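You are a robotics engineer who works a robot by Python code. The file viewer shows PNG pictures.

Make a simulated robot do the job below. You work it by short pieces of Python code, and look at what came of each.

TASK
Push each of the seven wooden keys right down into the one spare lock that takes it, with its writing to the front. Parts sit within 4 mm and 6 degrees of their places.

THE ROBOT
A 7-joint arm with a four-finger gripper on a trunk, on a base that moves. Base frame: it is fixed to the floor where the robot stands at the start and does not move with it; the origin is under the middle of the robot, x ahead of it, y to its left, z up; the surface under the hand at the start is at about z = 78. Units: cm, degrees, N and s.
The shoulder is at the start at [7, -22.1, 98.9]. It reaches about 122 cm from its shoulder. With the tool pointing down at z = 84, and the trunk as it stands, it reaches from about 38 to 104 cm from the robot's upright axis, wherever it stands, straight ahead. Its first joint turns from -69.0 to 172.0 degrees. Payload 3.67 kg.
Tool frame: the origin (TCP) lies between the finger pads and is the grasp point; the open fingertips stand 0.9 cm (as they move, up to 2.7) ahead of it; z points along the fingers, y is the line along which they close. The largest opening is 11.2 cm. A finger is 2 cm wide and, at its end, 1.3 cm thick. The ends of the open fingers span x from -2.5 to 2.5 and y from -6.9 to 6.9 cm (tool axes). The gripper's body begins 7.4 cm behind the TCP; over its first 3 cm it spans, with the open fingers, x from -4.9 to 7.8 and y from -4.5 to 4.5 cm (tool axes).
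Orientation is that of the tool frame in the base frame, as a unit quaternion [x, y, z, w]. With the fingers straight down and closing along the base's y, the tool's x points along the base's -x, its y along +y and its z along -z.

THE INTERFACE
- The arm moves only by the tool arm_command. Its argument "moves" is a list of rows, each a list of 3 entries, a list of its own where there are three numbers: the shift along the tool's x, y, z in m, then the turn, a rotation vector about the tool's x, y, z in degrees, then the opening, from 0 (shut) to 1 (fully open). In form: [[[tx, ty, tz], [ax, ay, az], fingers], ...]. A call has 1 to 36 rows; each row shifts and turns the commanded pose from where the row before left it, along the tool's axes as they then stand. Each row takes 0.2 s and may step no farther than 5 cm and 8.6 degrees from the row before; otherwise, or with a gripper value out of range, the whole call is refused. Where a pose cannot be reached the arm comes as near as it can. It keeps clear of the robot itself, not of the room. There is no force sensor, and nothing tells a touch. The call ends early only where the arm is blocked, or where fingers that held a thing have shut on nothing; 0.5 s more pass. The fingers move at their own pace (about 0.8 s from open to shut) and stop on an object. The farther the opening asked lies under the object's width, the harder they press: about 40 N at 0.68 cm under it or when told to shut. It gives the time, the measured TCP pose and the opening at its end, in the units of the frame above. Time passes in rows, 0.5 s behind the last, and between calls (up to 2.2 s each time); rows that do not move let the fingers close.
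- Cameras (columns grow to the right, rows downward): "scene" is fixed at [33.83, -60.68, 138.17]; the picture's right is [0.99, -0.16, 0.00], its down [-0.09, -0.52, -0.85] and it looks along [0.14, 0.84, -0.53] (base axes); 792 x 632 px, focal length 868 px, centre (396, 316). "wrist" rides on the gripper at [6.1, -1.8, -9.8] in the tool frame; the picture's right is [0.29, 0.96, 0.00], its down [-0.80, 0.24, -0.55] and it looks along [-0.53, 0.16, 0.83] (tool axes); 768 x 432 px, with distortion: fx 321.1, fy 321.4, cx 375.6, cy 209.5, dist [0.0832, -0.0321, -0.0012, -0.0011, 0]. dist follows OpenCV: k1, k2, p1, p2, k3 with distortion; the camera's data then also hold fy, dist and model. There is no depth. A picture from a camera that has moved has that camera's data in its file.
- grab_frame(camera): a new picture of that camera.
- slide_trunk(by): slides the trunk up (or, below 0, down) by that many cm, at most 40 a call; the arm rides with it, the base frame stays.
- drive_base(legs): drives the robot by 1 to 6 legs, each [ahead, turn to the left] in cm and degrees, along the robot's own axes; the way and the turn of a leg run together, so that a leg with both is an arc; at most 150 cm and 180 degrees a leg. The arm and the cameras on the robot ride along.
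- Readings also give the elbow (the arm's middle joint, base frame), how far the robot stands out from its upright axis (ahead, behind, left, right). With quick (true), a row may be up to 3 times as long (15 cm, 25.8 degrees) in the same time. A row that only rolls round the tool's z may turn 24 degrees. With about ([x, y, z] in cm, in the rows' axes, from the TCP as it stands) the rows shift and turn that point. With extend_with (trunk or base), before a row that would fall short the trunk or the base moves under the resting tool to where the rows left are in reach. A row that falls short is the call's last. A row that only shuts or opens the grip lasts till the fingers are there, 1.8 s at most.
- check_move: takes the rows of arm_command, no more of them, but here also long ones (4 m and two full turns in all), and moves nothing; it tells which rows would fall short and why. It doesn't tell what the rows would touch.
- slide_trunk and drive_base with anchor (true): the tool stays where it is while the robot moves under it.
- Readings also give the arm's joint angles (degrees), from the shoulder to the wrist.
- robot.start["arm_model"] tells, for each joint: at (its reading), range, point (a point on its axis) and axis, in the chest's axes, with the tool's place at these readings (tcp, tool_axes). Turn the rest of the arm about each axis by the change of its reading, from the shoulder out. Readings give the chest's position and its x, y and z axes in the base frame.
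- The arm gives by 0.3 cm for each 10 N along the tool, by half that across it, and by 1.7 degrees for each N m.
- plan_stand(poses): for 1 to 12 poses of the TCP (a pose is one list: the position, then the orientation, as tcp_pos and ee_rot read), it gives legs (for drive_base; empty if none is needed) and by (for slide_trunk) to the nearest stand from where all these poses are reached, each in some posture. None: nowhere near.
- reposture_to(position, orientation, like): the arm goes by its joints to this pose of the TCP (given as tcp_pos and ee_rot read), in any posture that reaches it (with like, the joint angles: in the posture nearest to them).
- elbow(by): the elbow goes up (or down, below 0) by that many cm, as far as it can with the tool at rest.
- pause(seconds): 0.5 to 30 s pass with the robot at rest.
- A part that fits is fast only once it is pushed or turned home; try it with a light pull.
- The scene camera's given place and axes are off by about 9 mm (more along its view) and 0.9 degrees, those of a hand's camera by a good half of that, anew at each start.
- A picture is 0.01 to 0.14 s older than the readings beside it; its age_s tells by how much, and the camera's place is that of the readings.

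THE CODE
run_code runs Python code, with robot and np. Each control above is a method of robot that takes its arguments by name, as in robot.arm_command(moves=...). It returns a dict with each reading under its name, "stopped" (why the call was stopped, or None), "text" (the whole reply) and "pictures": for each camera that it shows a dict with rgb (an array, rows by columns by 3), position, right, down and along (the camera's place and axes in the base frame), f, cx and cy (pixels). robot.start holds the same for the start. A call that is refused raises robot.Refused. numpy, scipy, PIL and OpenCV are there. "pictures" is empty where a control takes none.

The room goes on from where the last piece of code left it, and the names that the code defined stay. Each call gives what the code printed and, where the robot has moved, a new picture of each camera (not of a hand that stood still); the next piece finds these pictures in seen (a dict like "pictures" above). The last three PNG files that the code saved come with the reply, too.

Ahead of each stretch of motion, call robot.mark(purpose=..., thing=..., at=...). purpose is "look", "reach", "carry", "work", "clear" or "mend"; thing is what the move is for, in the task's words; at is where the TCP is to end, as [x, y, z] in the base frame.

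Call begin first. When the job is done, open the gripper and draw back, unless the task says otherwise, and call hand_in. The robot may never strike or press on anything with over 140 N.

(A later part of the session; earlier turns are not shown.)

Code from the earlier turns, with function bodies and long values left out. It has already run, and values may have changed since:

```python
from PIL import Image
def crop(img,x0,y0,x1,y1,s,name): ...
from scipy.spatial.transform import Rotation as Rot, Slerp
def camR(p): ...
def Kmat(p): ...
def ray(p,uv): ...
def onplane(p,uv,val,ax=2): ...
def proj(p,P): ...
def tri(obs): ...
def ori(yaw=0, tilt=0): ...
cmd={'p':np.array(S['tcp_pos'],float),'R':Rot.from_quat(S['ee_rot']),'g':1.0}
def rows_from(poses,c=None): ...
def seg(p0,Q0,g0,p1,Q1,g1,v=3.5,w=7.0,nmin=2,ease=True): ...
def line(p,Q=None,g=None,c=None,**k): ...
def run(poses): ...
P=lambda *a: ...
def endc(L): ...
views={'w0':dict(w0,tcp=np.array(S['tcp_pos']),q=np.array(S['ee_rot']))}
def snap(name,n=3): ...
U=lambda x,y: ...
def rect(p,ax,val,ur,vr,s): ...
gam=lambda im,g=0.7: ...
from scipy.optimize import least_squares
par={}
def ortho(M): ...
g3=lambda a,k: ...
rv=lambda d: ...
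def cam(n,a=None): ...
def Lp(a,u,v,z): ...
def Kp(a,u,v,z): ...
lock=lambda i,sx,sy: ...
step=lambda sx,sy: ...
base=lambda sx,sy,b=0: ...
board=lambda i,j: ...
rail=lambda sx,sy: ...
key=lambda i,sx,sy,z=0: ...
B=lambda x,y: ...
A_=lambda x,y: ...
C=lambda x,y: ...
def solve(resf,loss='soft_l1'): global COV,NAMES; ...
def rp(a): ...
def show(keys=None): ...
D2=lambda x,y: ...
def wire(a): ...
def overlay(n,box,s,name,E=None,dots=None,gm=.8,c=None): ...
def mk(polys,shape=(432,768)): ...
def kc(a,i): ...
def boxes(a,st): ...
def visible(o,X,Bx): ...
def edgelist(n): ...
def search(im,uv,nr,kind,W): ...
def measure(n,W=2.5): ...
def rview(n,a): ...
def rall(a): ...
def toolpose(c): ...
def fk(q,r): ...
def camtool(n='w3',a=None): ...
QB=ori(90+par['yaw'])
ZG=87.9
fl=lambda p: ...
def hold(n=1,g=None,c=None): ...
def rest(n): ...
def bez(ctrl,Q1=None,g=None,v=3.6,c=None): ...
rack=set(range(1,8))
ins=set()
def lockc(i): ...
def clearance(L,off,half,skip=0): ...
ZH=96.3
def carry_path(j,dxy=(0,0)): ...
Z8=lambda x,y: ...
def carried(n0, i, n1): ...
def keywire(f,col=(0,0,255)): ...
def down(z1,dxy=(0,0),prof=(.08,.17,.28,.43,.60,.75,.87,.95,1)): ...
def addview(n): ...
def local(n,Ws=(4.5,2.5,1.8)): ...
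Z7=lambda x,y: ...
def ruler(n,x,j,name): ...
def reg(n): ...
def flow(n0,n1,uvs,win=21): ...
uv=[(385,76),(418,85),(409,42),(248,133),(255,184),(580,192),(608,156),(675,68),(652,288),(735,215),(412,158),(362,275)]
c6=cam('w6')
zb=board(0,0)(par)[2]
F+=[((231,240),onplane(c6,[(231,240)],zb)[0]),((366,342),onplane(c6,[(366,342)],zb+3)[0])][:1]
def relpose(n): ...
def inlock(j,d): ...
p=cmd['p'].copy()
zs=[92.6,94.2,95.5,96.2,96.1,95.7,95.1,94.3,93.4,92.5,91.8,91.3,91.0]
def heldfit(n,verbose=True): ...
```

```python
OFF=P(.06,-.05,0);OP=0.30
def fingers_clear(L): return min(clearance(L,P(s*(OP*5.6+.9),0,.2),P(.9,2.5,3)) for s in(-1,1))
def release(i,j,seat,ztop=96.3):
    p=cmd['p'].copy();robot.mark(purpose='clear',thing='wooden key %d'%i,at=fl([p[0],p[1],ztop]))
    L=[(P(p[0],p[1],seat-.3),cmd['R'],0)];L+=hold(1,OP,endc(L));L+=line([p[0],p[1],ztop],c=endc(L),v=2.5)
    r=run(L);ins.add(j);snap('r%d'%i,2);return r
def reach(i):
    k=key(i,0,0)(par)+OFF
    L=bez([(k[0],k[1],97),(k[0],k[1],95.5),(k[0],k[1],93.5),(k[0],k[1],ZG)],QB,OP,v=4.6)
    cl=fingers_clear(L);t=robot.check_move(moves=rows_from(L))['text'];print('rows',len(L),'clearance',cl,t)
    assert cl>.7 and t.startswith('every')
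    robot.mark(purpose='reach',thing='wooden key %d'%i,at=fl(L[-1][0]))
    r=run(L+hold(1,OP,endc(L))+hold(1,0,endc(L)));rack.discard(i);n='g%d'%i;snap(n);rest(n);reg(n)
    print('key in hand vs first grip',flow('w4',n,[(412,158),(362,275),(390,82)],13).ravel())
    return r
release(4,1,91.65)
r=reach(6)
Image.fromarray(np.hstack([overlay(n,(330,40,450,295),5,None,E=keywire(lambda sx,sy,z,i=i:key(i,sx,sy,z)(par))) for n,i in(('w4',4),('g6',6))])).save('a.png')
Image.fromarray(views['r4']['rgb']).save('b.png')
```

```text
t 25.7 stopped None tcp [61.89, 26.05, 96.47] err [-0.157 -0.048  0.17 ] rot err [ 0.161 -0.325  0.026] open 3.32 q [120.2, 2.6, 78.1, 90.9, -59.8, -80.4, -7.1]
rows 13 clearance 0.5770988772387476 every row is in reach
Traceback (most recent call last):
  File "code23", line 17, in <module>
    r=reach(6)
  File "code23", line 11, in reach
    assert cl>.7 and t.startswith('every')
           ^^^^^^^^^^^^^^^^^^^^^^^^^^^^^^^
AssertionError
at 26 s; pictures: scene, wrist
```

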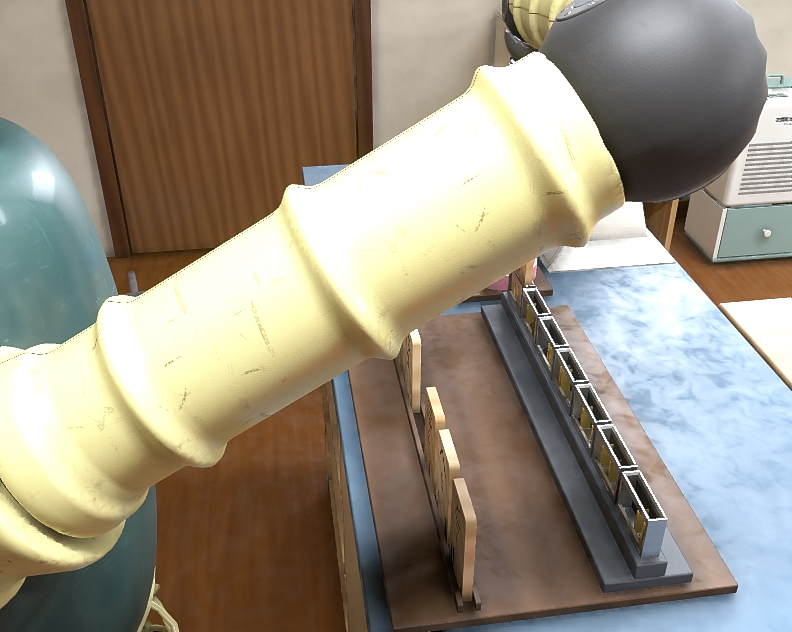

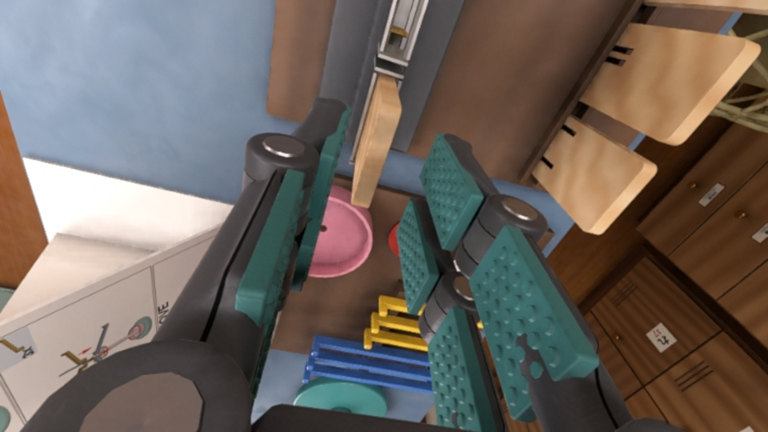

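```python
def reach(i):
    k=key(i,0,0)(par)+OFF;p=cmd['p']
    L=bez([(.7*p[0]+.3*k[0],.7*p[1]+.3*k[1],p[2]+1.2),(k[0],k[1],97),(k[0],k[1],95.5),(k[0],k[1],93.0),(k[0],k[1],ZG)],QB,OP,v=4.6)
    cl=fingers_clear(L);t=robot.check_move(moves=rows_from(L))['text'];print('rows',len(L),'clearance',cl,t)
    X=np.array([l[0] for l in L]);dx=np.interp(92.2,X[::-1,2][:6],X[::-1,0][:6])-k[0];print('x offset as the tips pass the key top',dx)
    assert cl>.5 and abs(dx)<.4 and t.startswith('every')
    robot.mark(purpose='reach',thing='wooden key %d'%i,at=fl(L[-1][0]))
    r=run(L+hold(1,OP,endc(L))+hold(1,0,endc(L)));rack.discard(i);n='g%d'%i;snap(n);rest(n);reg(n)
    print('key in hand vs first grip',flow('w4',n,[(412,158),(390,82)],13).ravel())
    return r
r=reach(6)
Image.fromarray(np.hstack([overlay(n,(330,40,450,295),5,None,E=keywire(lambda sx,sy,z,i=i:key(i,sx,sy,z)(par))) for n,i in(('w4',4),('g6',6))])).save('a.png')
```

```text
rows 13 clearance 0.7490365033871116 every row is in reach
x offset as the tips pass the key top 0.19143320604122493
t 29.3 stopped None tcp [46.04, -6.01, 87.87] err [-0.322 -0.178 -0.03 ] rot err [ 0.162 -0.163  0.026] open 0.92 q [123.7, 39.6, 71.4, 136.9, -69.3, -74.5, 0.6]
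g6 tool [46.113 -5.855 87.849] err [-0.25  -0.023 -0.051] [ 0.336 -0.213  0.104]
g6 edges 15 rms 0.49 [ 0.086 -0.04   0.062 -0.17   0.051 -0.023]
key in hand vs first grip [-0.083  4.481 -4.209  0.683]
at 29 s; pictures: scene, wrist, a.png
```

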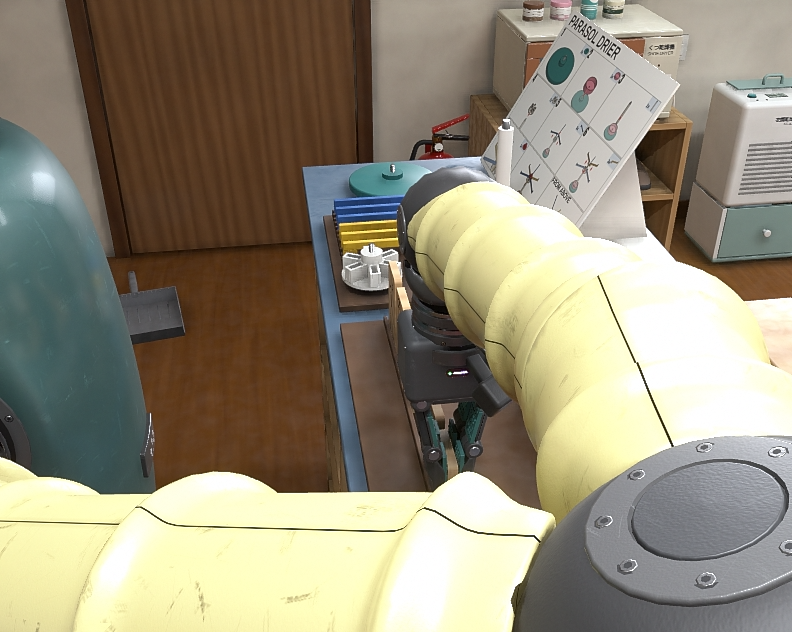

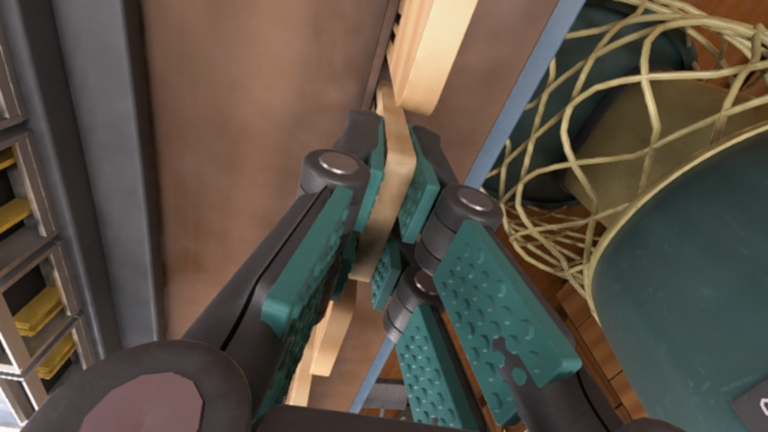

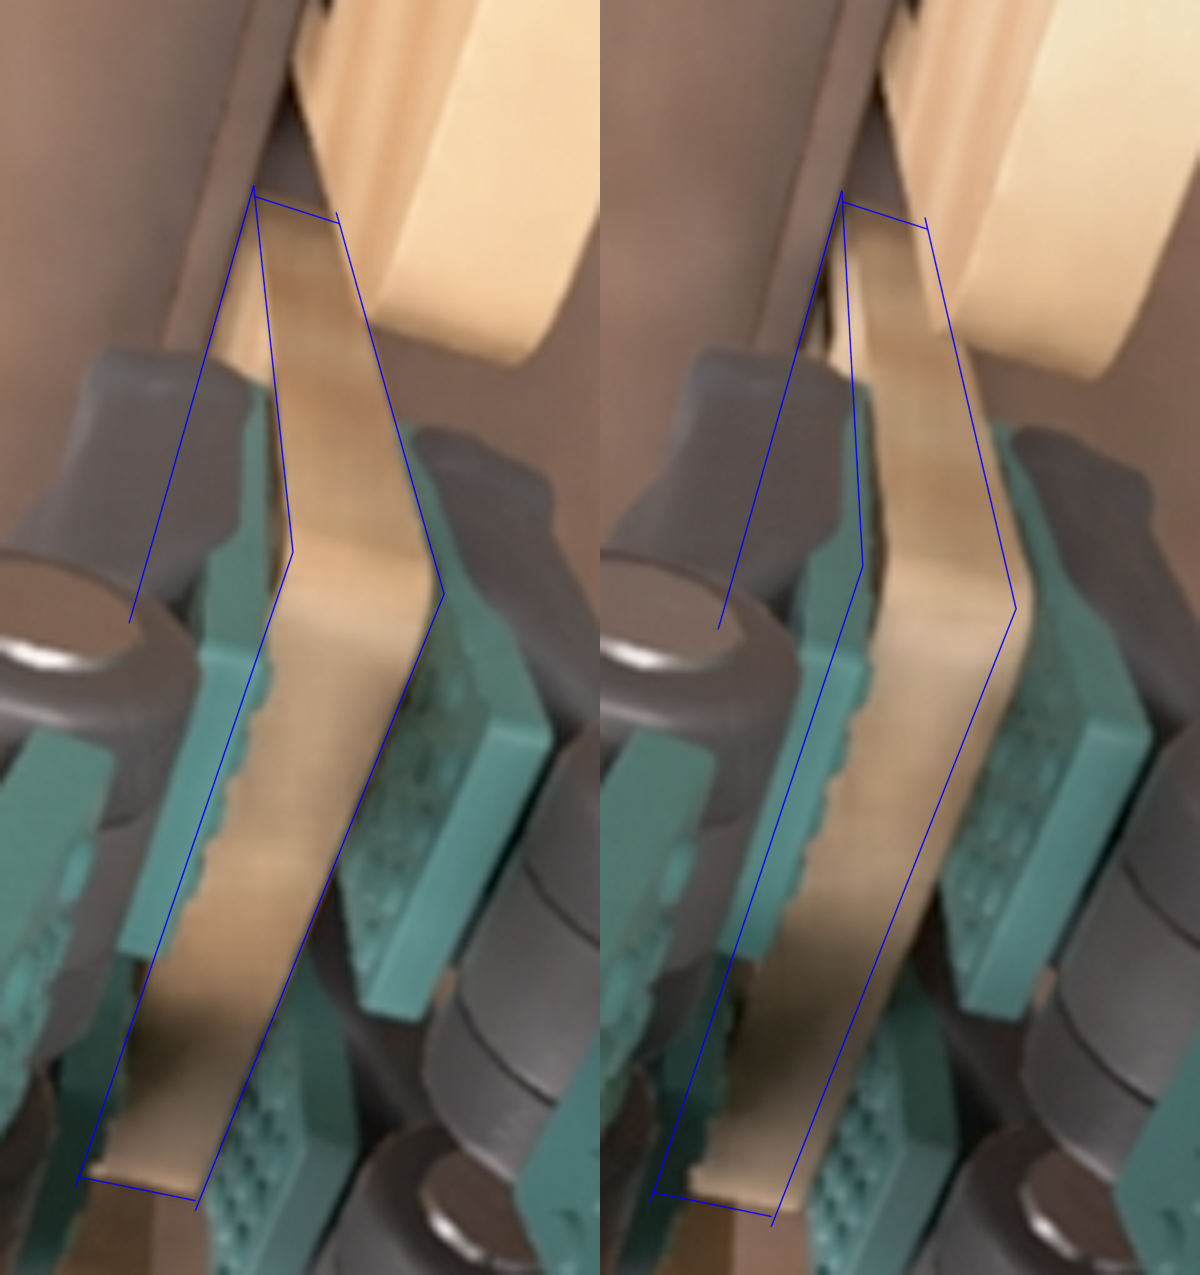

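```python
def carry(i,j,off=OFF):
    p=cmd['p'];l=lockc(j)+off
    L=bez([(p[0],p[1],93),(p[0]+3.5,p[1],96),(p[0]+7,p[1],99),(l[0]-7,l[1],98.5),(l[0]-4,l[1],98),(l[0]-.5,l[1],98.2),(l[0],l[1],ZH)],QB,v=4.4)
    cl=clearance(L,P(0,0,-3.75),P(.45,2.6,4.75));t=robot.check_move(moves=rows_from(L))['text'];print('rows',len(L),'clearance',cl,t,'first',L[0][0]-p,L[1][0]-p)
    assert cl>.5 and t.startswith('every')
    robot.mark(purpose='carry',thing='wooden key %d'%i,at=fl([l[0],l[1],91.5]))
    r=run(L);n='h%d'%i;snap(n);rest(n);reg(n);return align('g%d'%i,i,n,j)
def align(g,i,n,j):
    f0=carried(g,i,n);c=cam(n);im=c['rgb'].astype(float)
    # start from the fingers' centre plane, as found with the first key
    f1=carried('w4',4,n);x=np.array([f1(0,0,0)[0]-f0(0,0,0)[0],f1(0,0,-9.5)[0]-f0(0,0,-9.5)[0],0.]);x0=x.copy()
    mk_=lambda x:(lambda sx,sy,z:f0(sx,sy,z)+[x[0]+(x[1]-x[0])*(-z/9.5),x[2],0])
    Es=[((-1,-1,-8.7),(-1,-1,-6)),((-1,-1,-6),(-1,-1,-3.5)),((-1,-1,-2.5),(-1,-1,-.7)),((1,-.8,-9.5),(1,-.45,-9.5)),((.7,-1,-9.1),(-.7,-1,-9.1))]
    M=[]
    for a,b in Es:
        f=mk_(x);X=np.linspace(f(*a),f(*b),15);u=proj(c,X);tg=u[-1]-u[0];tg/=np.linalg.norm(tg);nr=np.tile([-tg[1],tg[0]],(15,1))
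        s=search(im,u,nr,'edge',3)
        if s is not None: M.append(((np.array(a)+b)/2,u[7]+s*nr[0],nr[0]))
    res=lambda x:np.r_[[(proj(c,mk_(x)(*m))[0]-u)@nr/.4 for m,u,nr in M],(x-x0)/.1]
    x=least_squares(res,x).x;f=mk_(x)
    d=f(0,0,-9.5)-lockc(j);print(n,'edges',len(M),'adj',x-x0,'bottom',d,'top',f(0,0,0)-lockc(j))
    E=[(lock(j,a,b)(par),lock(j,c_,d_)(par)) for a,b,c_,d_ in((-1,-1,1,-1),(1,-1,1,1),(-1,-1,-1,1))]
    Image.fromarray(np.hstack([overlay('w5',(355,40,430,130),7,None,E=[]),overlay(n,(355,40,430,130),7,None,E=[]),overlay(n,(355,40,430,130),7,None,E=E+keywire(f))])).save('a.png')
    return d
dref=align('w4',4,'w5',1)
d=carry(6,2)
```

```text
w5 edges 5 adj [ 0.06   0.032 -0.055] bottom [ 0.026 -0.026  0.593] top [ 0.051 -0.045 10.093]
rows 12 clearance 0.6287602545088138 every row is in reach first [0.084 0.001 1.194] [0.677 0.084 3.328]
t 32.2 stopped None tcp [61.81, 19.93, 96.38] err [-0.173  0.188  0.08 ] rot err [ 0.162 -0.163  0.026] open 0.92 q [121.2, 9.1, 77.0, 97.2, -60.1, -79.7, -7.8]
h6 tool [61.83  19.827 96.388] err [-0.153  0.084  0.088] [ 0.21  -0.133  0.002]
h6 edges 12 rms 0.27 [ 0.023  0.101 -0.071  0.067 -0.024  0.042]
h6 edges 5 adj [ 0.053  0.05  -0.04 ] bottom [-0.033  0.226  0.772] top [-0.074  0.207 10.272]
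at 32 s; pictures: scene, wrist, a.png
```

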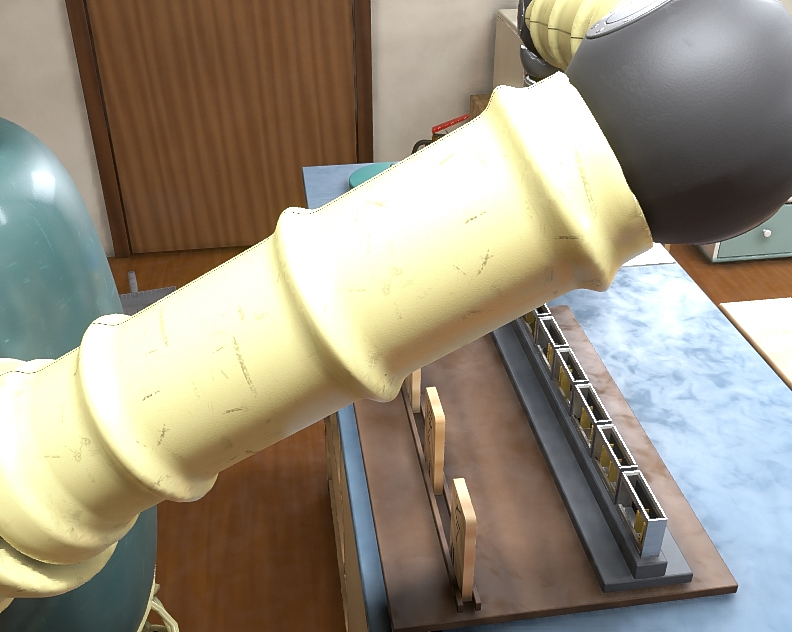

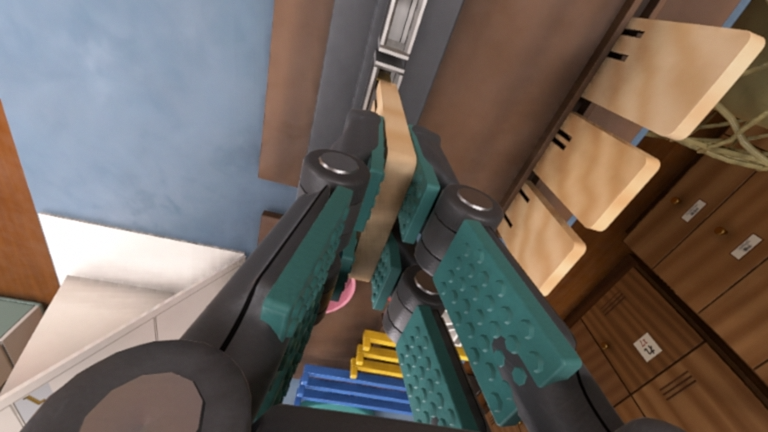

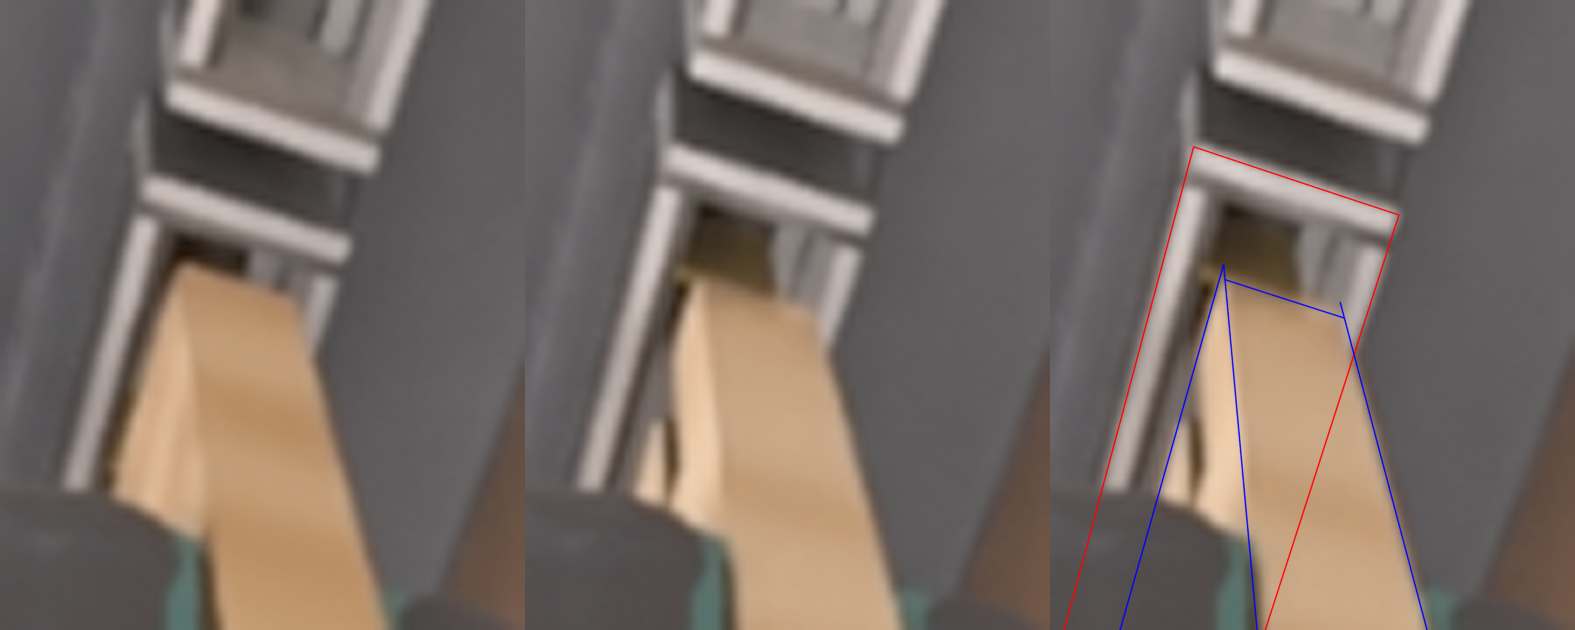

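```python
def insert(i,j,d,k=.85):
    seat=cmd['p'][2]-d[2]-4.18;dxy=-k*(d[:2]-[0,-.03])
    assert np.abs(dxy).max()<.45
    robot.mark(purpose='work',thing='wooden key %d into its spare lock'%i,at=fl([*(cmd['p'][:2]+dxy),seat]))
    r=run(down(seat-.55,dxy,prof=(.05,.13,.25,.41,.59,.75,.87,.95,1)));n='i%d'%i;snap(n);rest(n);reg(n)
    b=carried('g%d'%i,i,n)(0,0,-9.5)-lockc(j);print('bottom',b,'slip px',flow('h%d'%i,n,[(412,158)],13))
    Image.fromarray(np.hstack([overlay(m,(330,60,440,295),4,None,E=keywire(inlock(jj,4.18))) for m,jj in(('w11',1),(n,j))])).save('b.png')
    return seat,b
seat,b=insert(6,2,d)
```

```text
t 34.1 stopped None tcp [61.86, 19.58, 91.33] err [-0.15   0.055  0.532] rot err [ 0.323 -0.325  0.026] open 0.92 q [118.7, 9.2, 74.9, 99.4, -63.3, -76.4, -6.4]
i6 tool [61.838 19.562 91.468] err [-0.172  0.037  0.67 ] [ 0.338 -0.262  0.22 ]
i6 edges 8 rms 0.44 [ 0.08   0.104 -0.083  0.028 -0.085 -0.037]
bottom [ 0.126  0.016 -4.16 ] slip px [[-0.343  0.465]]
at 34 s; pictures: scene, wrist, b.png
```

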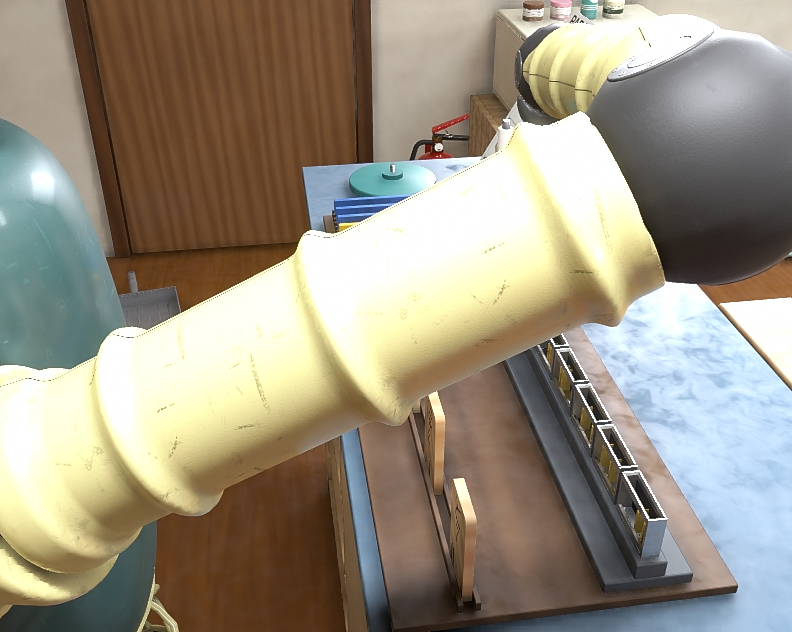

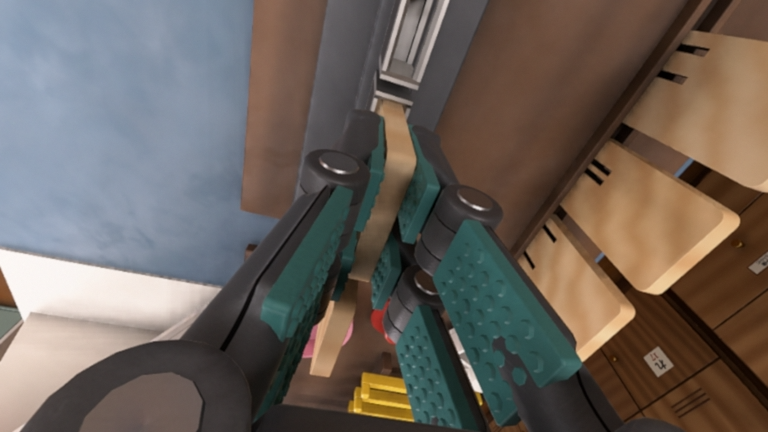

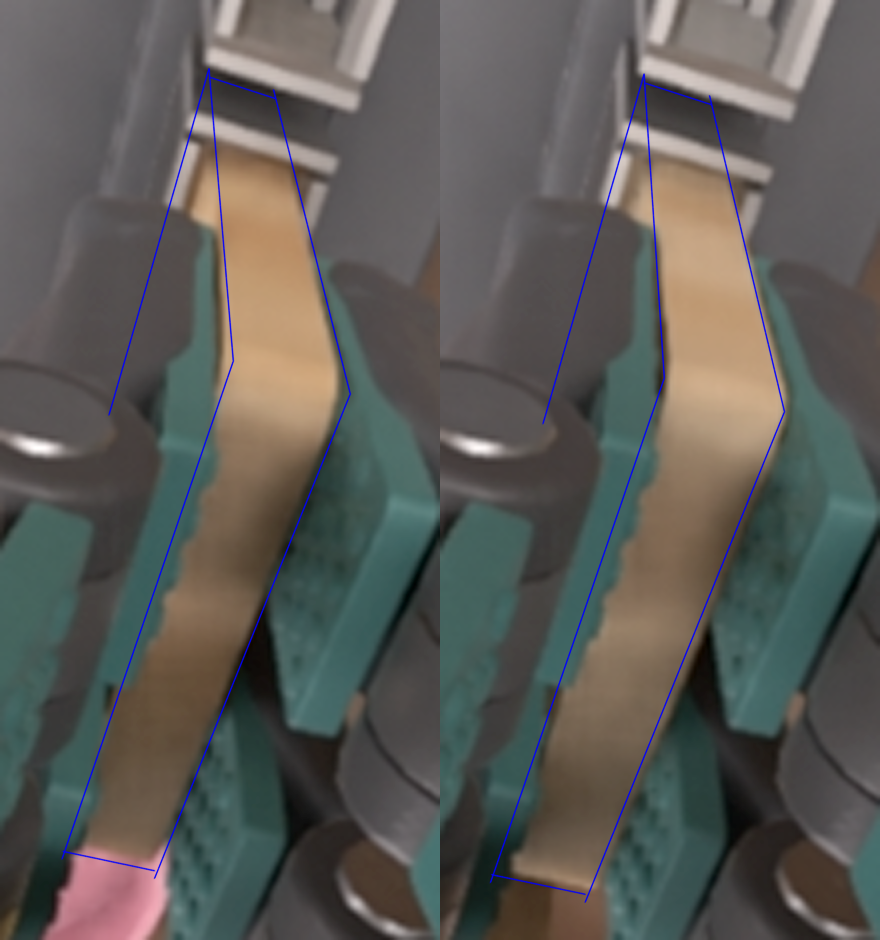

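```python
OFF=P(.12,-.07,0)
def nextkey(pi,pj,seat,i,j):
    release(pi,pj,seat);r=reach(i)
    assert r['stopped'] is None and .7<r['opening']<1.05
    return carry(i,j,OFF)
d=nextkey(6,2,seat,2,3)
```

```text
t 35.7 stopped None tcp [61.81, 19.46, 96.46] err [-0.2   -0.065  0.16 ] rot err [ 0.323 -0.325  0.026] open 3.29 q [121.2, 9.7, 77.0, 97.7, -60.4, -79.6, -7.9]
rows 7 clearance 0.7374975342326904 every row is in reach
x offset as the tips pass the key top 0.12041277178151688
t 37.9 stopped None tcp [46.21, 19.65, 87.79] err [-0.294 -0.136 -0.11 ] rot err [ 0.242 -0.406  0.026] open 0.89 q [122.6, 7.6, 75.8, 117.5, -64.3, -68.1, 11.2]
g2 tool [46.414 19.697 87.885] err [-0.09  -0.089 -0.015] [ 0.332 -0.352  0.035]
g2 edges 9 rms 0.30 [-0.066  0.009  0.028  0.022  0.01   0.081]
key in hand vs first grip [-0.398  5.166 -2.714  4.002]
rows 8 clearance 0.6287602545088138 every row is in reach first [ 0.112 -0.001  1.377] [ 0.948 -0.043  3.925]
t 40.0 stopped None tcp [61.98, 13.15, 96.23] err [-0.036 -0.173 -0.07 ] rot err [ 0.242 -0.406  0.026] open 0.89 q [121.5, 16.2, 76.3, 103.0, -61.4, -79.8, -9.0]
h2 tool [61.922 13.261 96.337] err [-0.094 -0.062  0.037] [ 0.251 -0.316  0.084]
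h2 edges 13 rms 0.42 [ 0.108  0.053 -0.082 -0.003  0.066 -0.03 ]
h2 edges 5 adj [ 0.1   -0.037 -0.045] bottom [0.099 0.012 0.708] top [ 0.176  0.029 10.208]
at 40 s; pictures: scene, wrist, a.png
```

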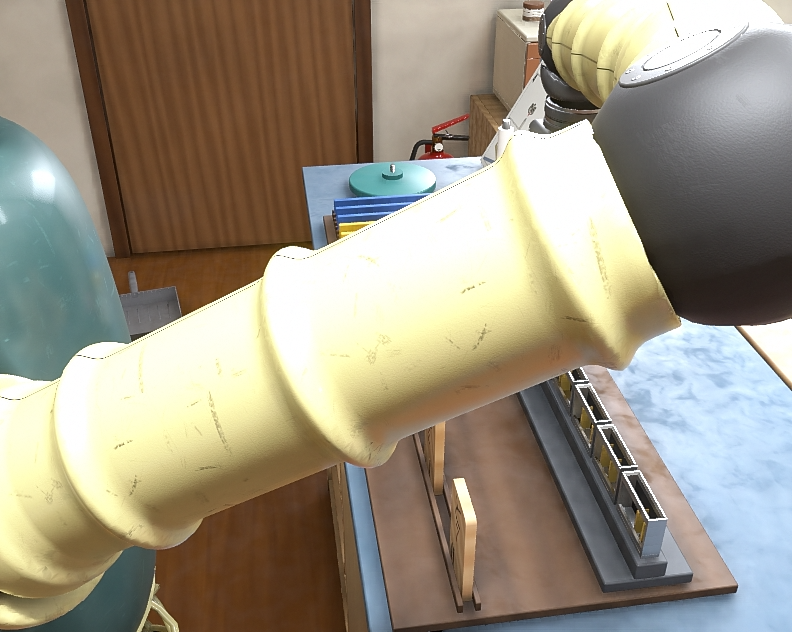

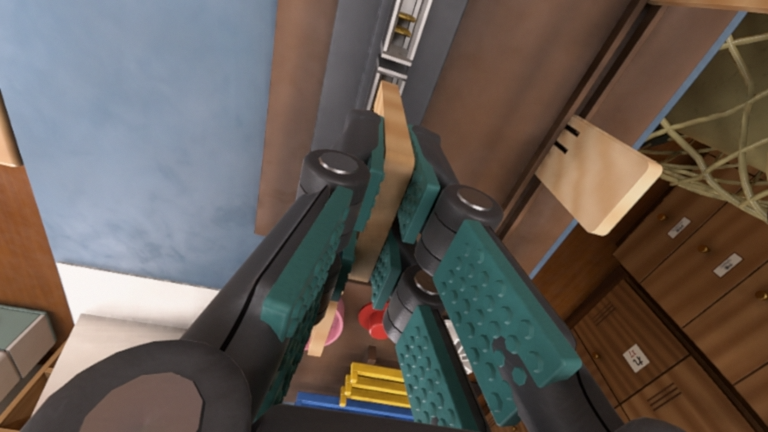

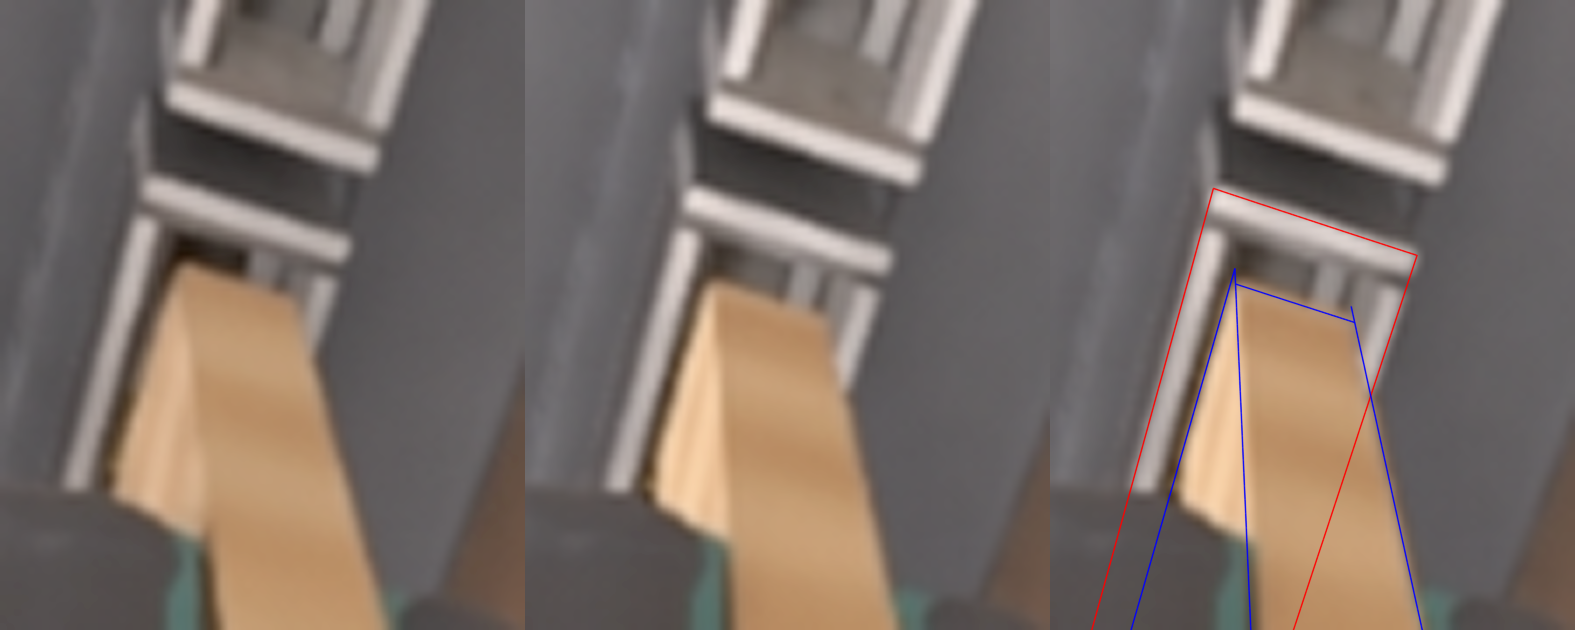

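```python
seat,b=insert(2,3,d)
```

```text
t 41.9 stopped None tcp [61.84, 13.21, 91.33] err [-0.092 -0.078  0.468] rot err [ 0.161 -0.487  0.026] open 0.89 q [119.4, 15.8, 73.8, 104.9, -64.3, -76.3, -7.7]
i2 tool [61.927 13.292 91.383] err [-0.005  0.005  0.521] [ 0.257 -0.459  0.08 ]
i2 edges 8 rms 0.55 [ 0.02   0.    -0.147 -0.035 -0.129 -0.071]
bottom [ 0.123  0.03  -4.31 ] slip px [[-0.03   0.319]]
at 42 s; pictures: scene, wrist, b.png
```

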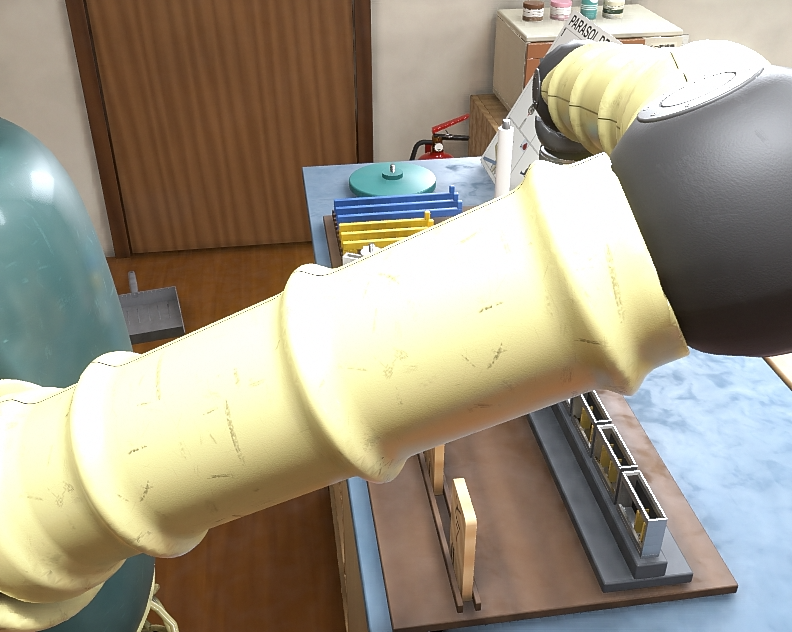

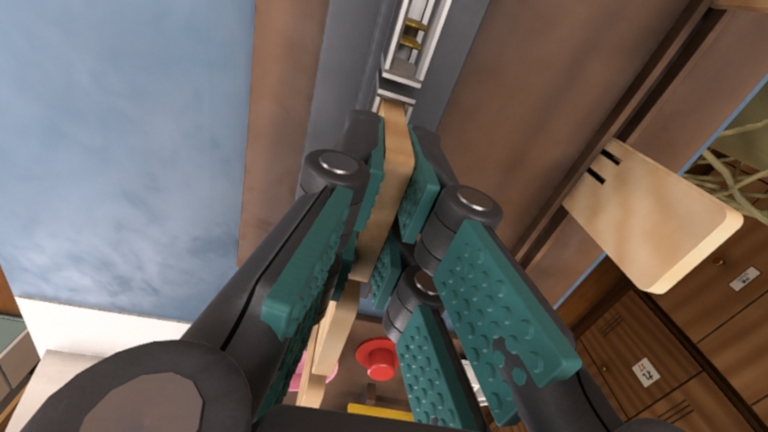

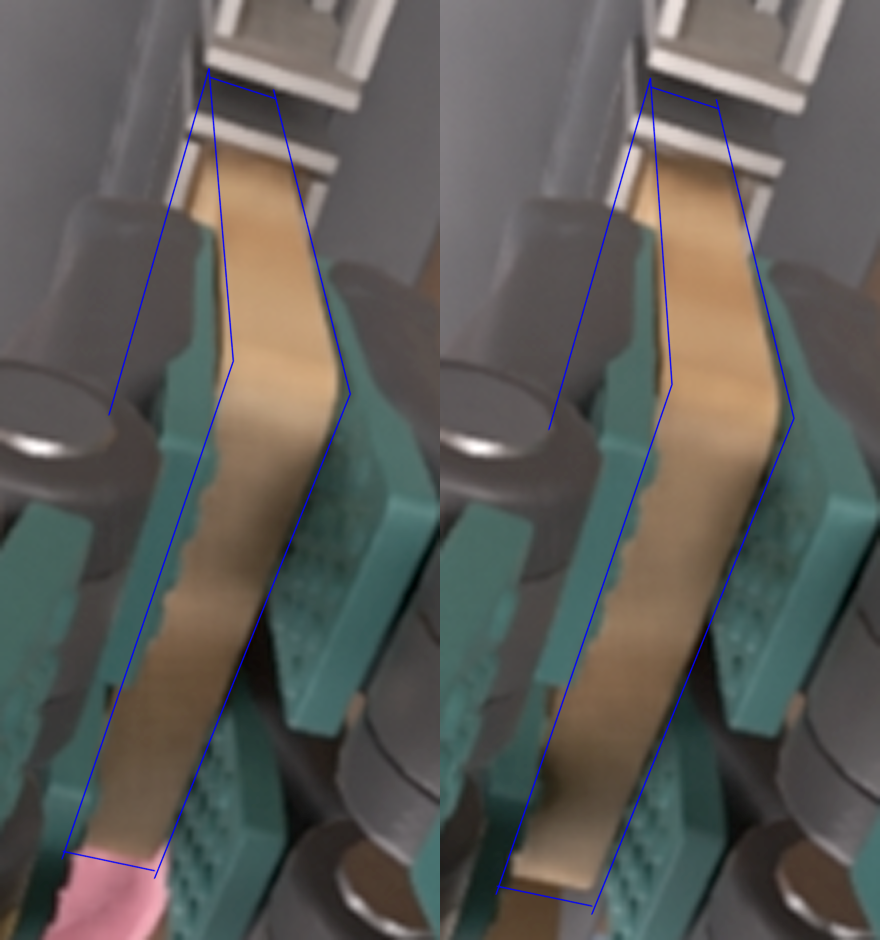

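```python
def nextkey(pi,pj,seat,i,j):
    release(pi,pj,seat)
    p,R=rest('r%d'%pi);e=(R*cmd['R'].inv()).as_rotvec();cmd['R']=Rot.from_rotvec(.7*e)*cmd['R']
    r=reach(i)
    assert r['stopped'] is None and .7<r['opening']<1.05
    return carry(i,j,P(.07,-.08,0))
d=nextkey(2,3,seat,7,4)
```

```text
t 43.5 stopped None tcp [61.65, 13.27, 96.46] err [-0.282 -0.018  0.16 ] rot err [ 0.323 -0.487  0.026] open 3.33 q [122.0, 16.3, 76.1, 103.4, -61.1, -79.6, -8.9]
r2 tool [61.688 13.291 96.467] err [-0.244  0.003  0.167] [ 0.309 -0.525  0.083]
rows 11 clearance 0.7390536386020052 every row is in reach
x offset as the tips pass the key top 0.1871598577983491
t 46.7 stopped None tcp [46.1, -12.39, 87.97] err [-0.282 -0.121  0.07 ] rot err [ 0.    -0.     0.026] open 0.93 q [124.7, 48.7, 70.0, 139.2, -69.9, -78.2, -5.4]
g7 tool [ 46.103 -12.348  87.997] err [-0.279 -0.079  0.097] [-0.014 -0.052  0.219]
g7 edges 13 rms 0.18 [ 0.061  0.012  0.13  -0.083 -0.005 -0.023]
key in hand vs first grip [   0.889   -2.455   12.842 -101.795]
rows 11 clearance 0.6287602545088138 every row is in reach first [0.08  0.001 1.163] [0.654 0.059 3.274]
t 49.3 stopped None tcp [61.7, 6.99, 96.5] err [-0.239  0.076  0.2  ] rot err [0.    0.    0.188] open 0.93 q [122.5, 22.9, 75.4, 107.6, -61.7, -80.8, -11.3]
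h7 tool [61.782  6.874 96.477] err [-0.157 -0.04   0.177] [0.055 0.022 0.2  ]
h7 edges 15 rms 0.32 [ 0.043  0.122 -0.01   0.062  0.07  -0.025]
h7 edges 5 adj [ 0.05   0.091 -0.128] bottom [-0.002  0.043  0.705] top [-0.046  0.008 10.205]
at 49 s; pictures: scene, wrist, a.png
```

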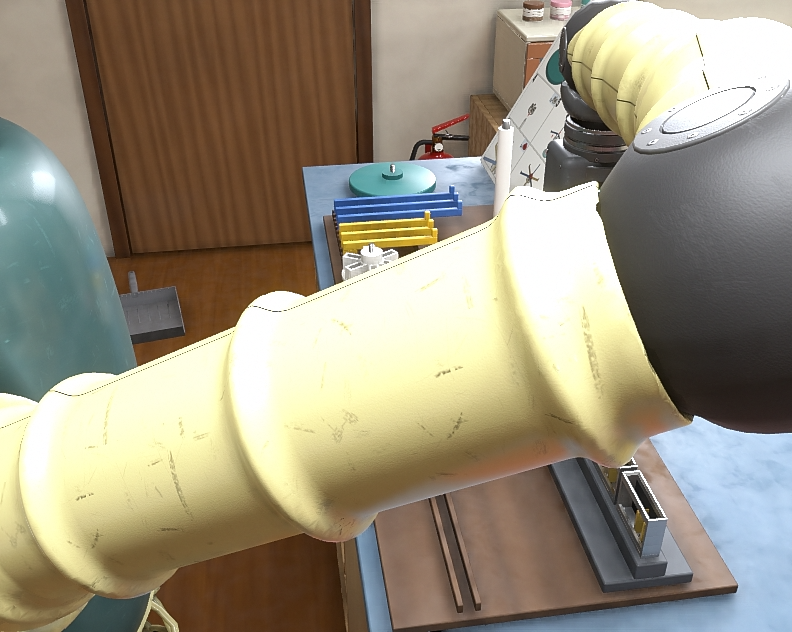

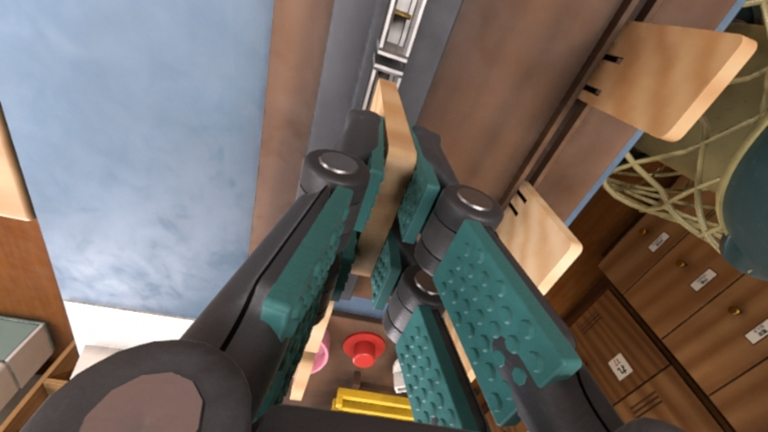

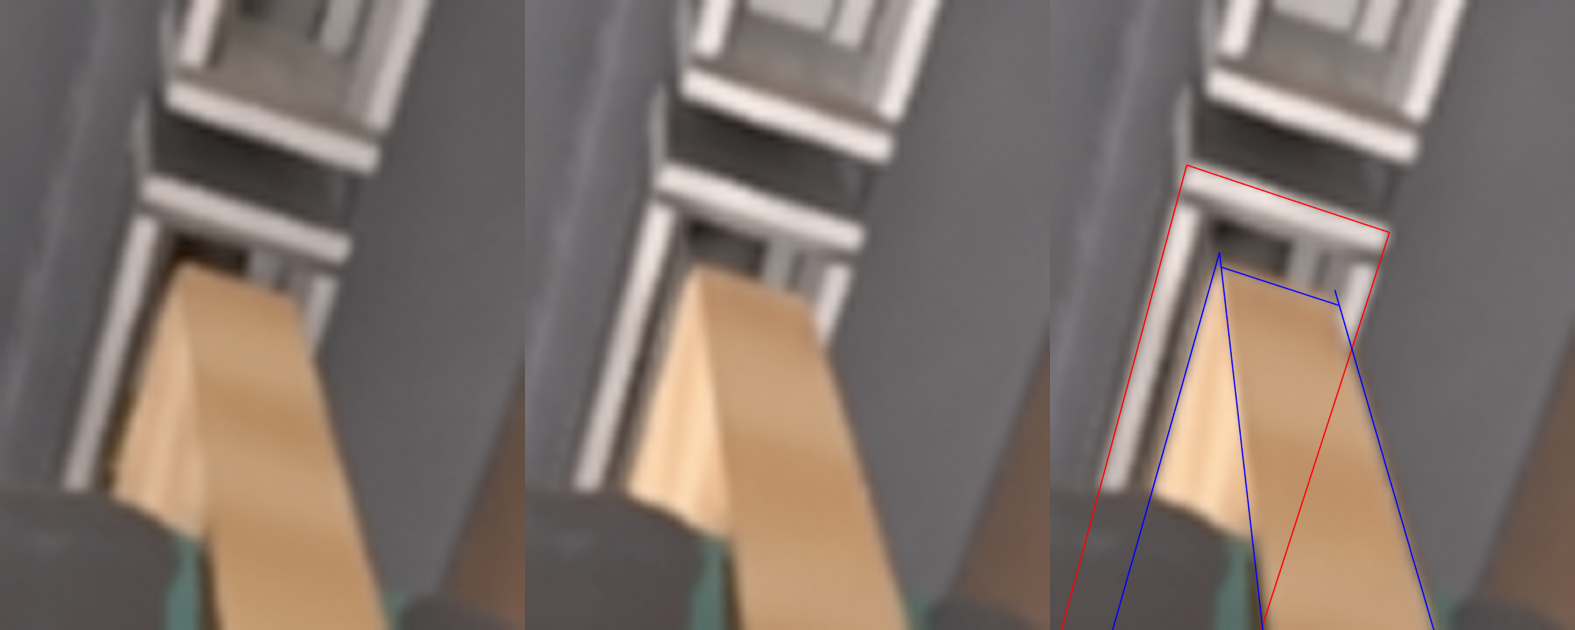

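```python
seat,b=insert(7,4,d)
```

```text
t 51.3 stopped None tcp [61.78, 6.75, 91.69] err [-0.161 -0.102  0.825] rot err [ 0.081 -0.081  0.026] open 0.93 q [120.1, 22.7, 72.9, 109.6, -65.0, -77.1, -9.9]
i7 tool [61.63   6.819 91.559] err [-0.311 -0.032  0.694] [ 0.201 -0.073  0.188]
i7 edges 11 rms 0.46 [ 0.197  0.093  0.041  0.02   0.074 -0.04 ]
bottom [ 0.047  0.104 -4.16 ] slip px [[-0.308 -0.277]]
at 51 s; pictures: scene, wrist, b.png
```

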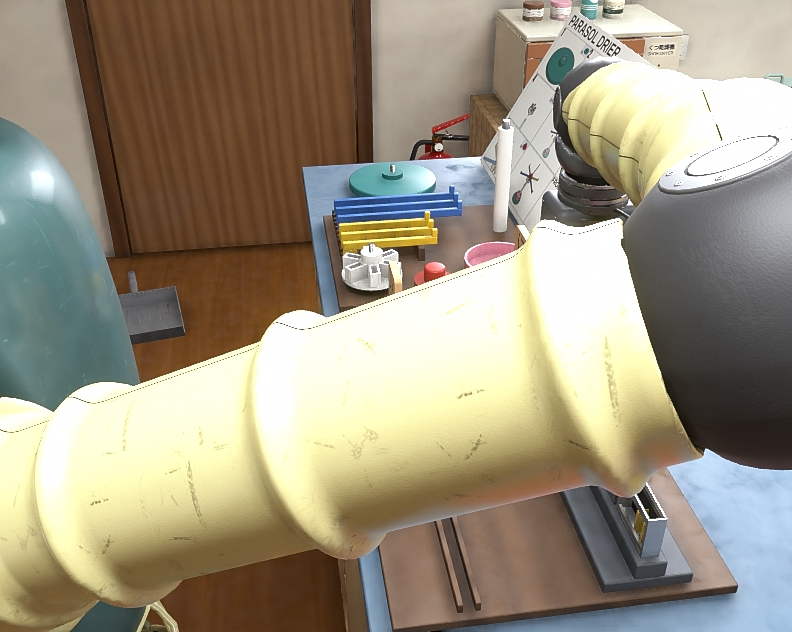

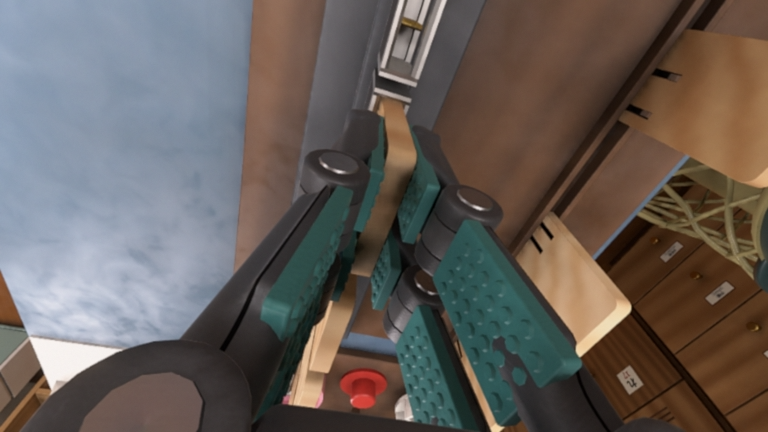

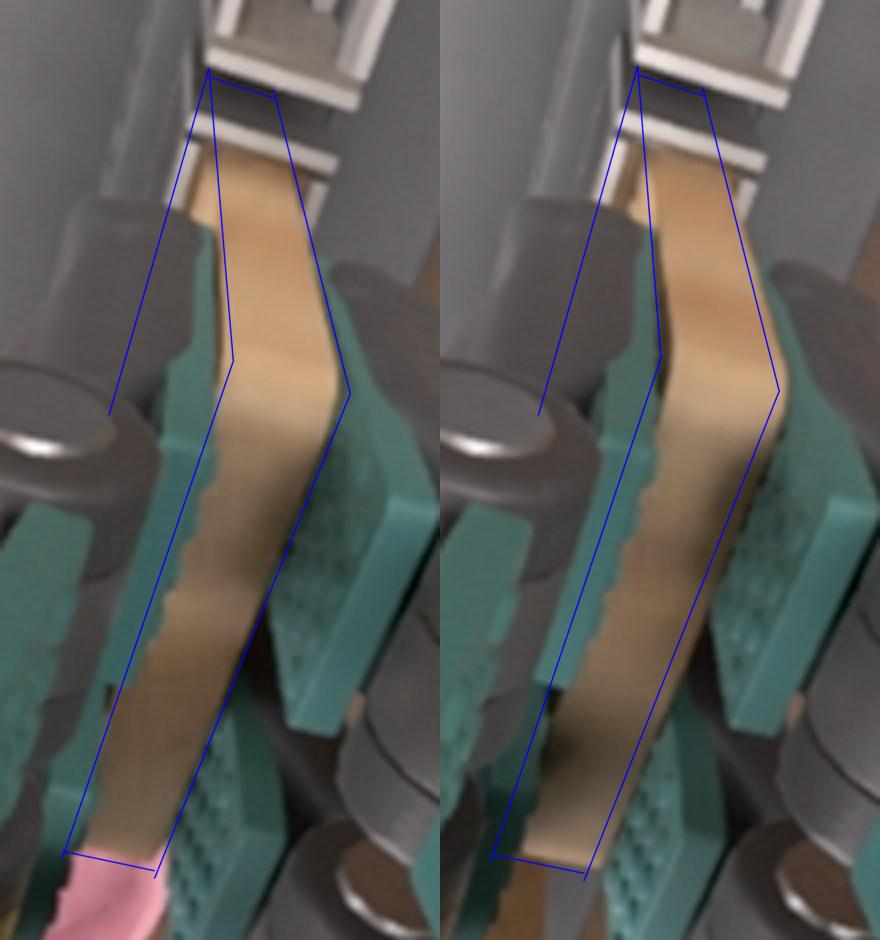

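```python
OFF=P(.18,-.07,0)
def nextkey(pi,pj,seat,i,j):
    release(pi,pj,seat)
    p,R=rest('r%d'%pi);e=(R*cmd['R'].inv()).as_rotvec();cmd['R']=Rot.from_rotvec(.6*e)*cmd['R']
    r=reach(i)
    assert r['stopped'] is None and .7<r['opening']<1.05
    return carry(i,j,P(.11,-.05,0))
d=nextkey(7,4,seat,1,5)
```

```text
t 53.0 stopped None tcp [61.95, 6.65, 96.34] err [ 0.009 -0.202  0.04 ] rot err [0.244 0.404 0.188] open 3.33 q [122.4, 23.1, 75.2, 107.5, -61.5, -80.7, -11.6]
r7 tool [61.888  6.697 96.419] err [-0.053 -0.155  0.119] [0.248 0.399 0.196]
rows 10 clearance 0.7461831243703713 every row is in reach
x offset as the tips pass the key top 0.19230730983395006
t 56.1 stopped None tcp [46.61, 26.24, 88.04] err [0.048 0.035 0.14 ] rot err [-0.243  0.082 -0.136] open 0.92 q [122.3, 0.3, 76.5, 109.8, -61.9, -68.9, 10.7]
g1 tool [46.637 26.237 88.059] err [0.075 0.032 0.159] [-0.222  0.082 -0.131]
g1 edges 7 rms 0.11 [-0.046  0.043 -0.     0.004 -0.004  0.012]
key in hand vs first grip [ -0.544  -5.935  46.601 -90.327]
rows 12 clearance 0.6287602545088138 every row is in reach first [ 0.084 -0.001  1.193] [ 0.676 -0.084  3.327]
t 59.0 stopped None tcp [61.88, 0.41, 96.61] err [-0.072 -0.135  0.31 ] rot err [-0.324  0.001 -0.136] open 0.92 q [123.3, 29.7, 74.2, 111.2, -62.6, -82.1, -13.9]
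h1 tool [61.942  0.405 96.549] err [-0.01  -0.14   0.249] [-0.189 -0.02  -0.198]
h1 edges 16 rms 0.30 [ 0.017  0.096 -0.067  0.004  0.089 -0.042]
h1 edges 4 adj [ 0.106 -0.09  -0.064] bottom [-0.02  -0.158  0.789] top [ 0.169 -0.163 10.289]
at 59 s; pictures: scene, wrist, a.png
```

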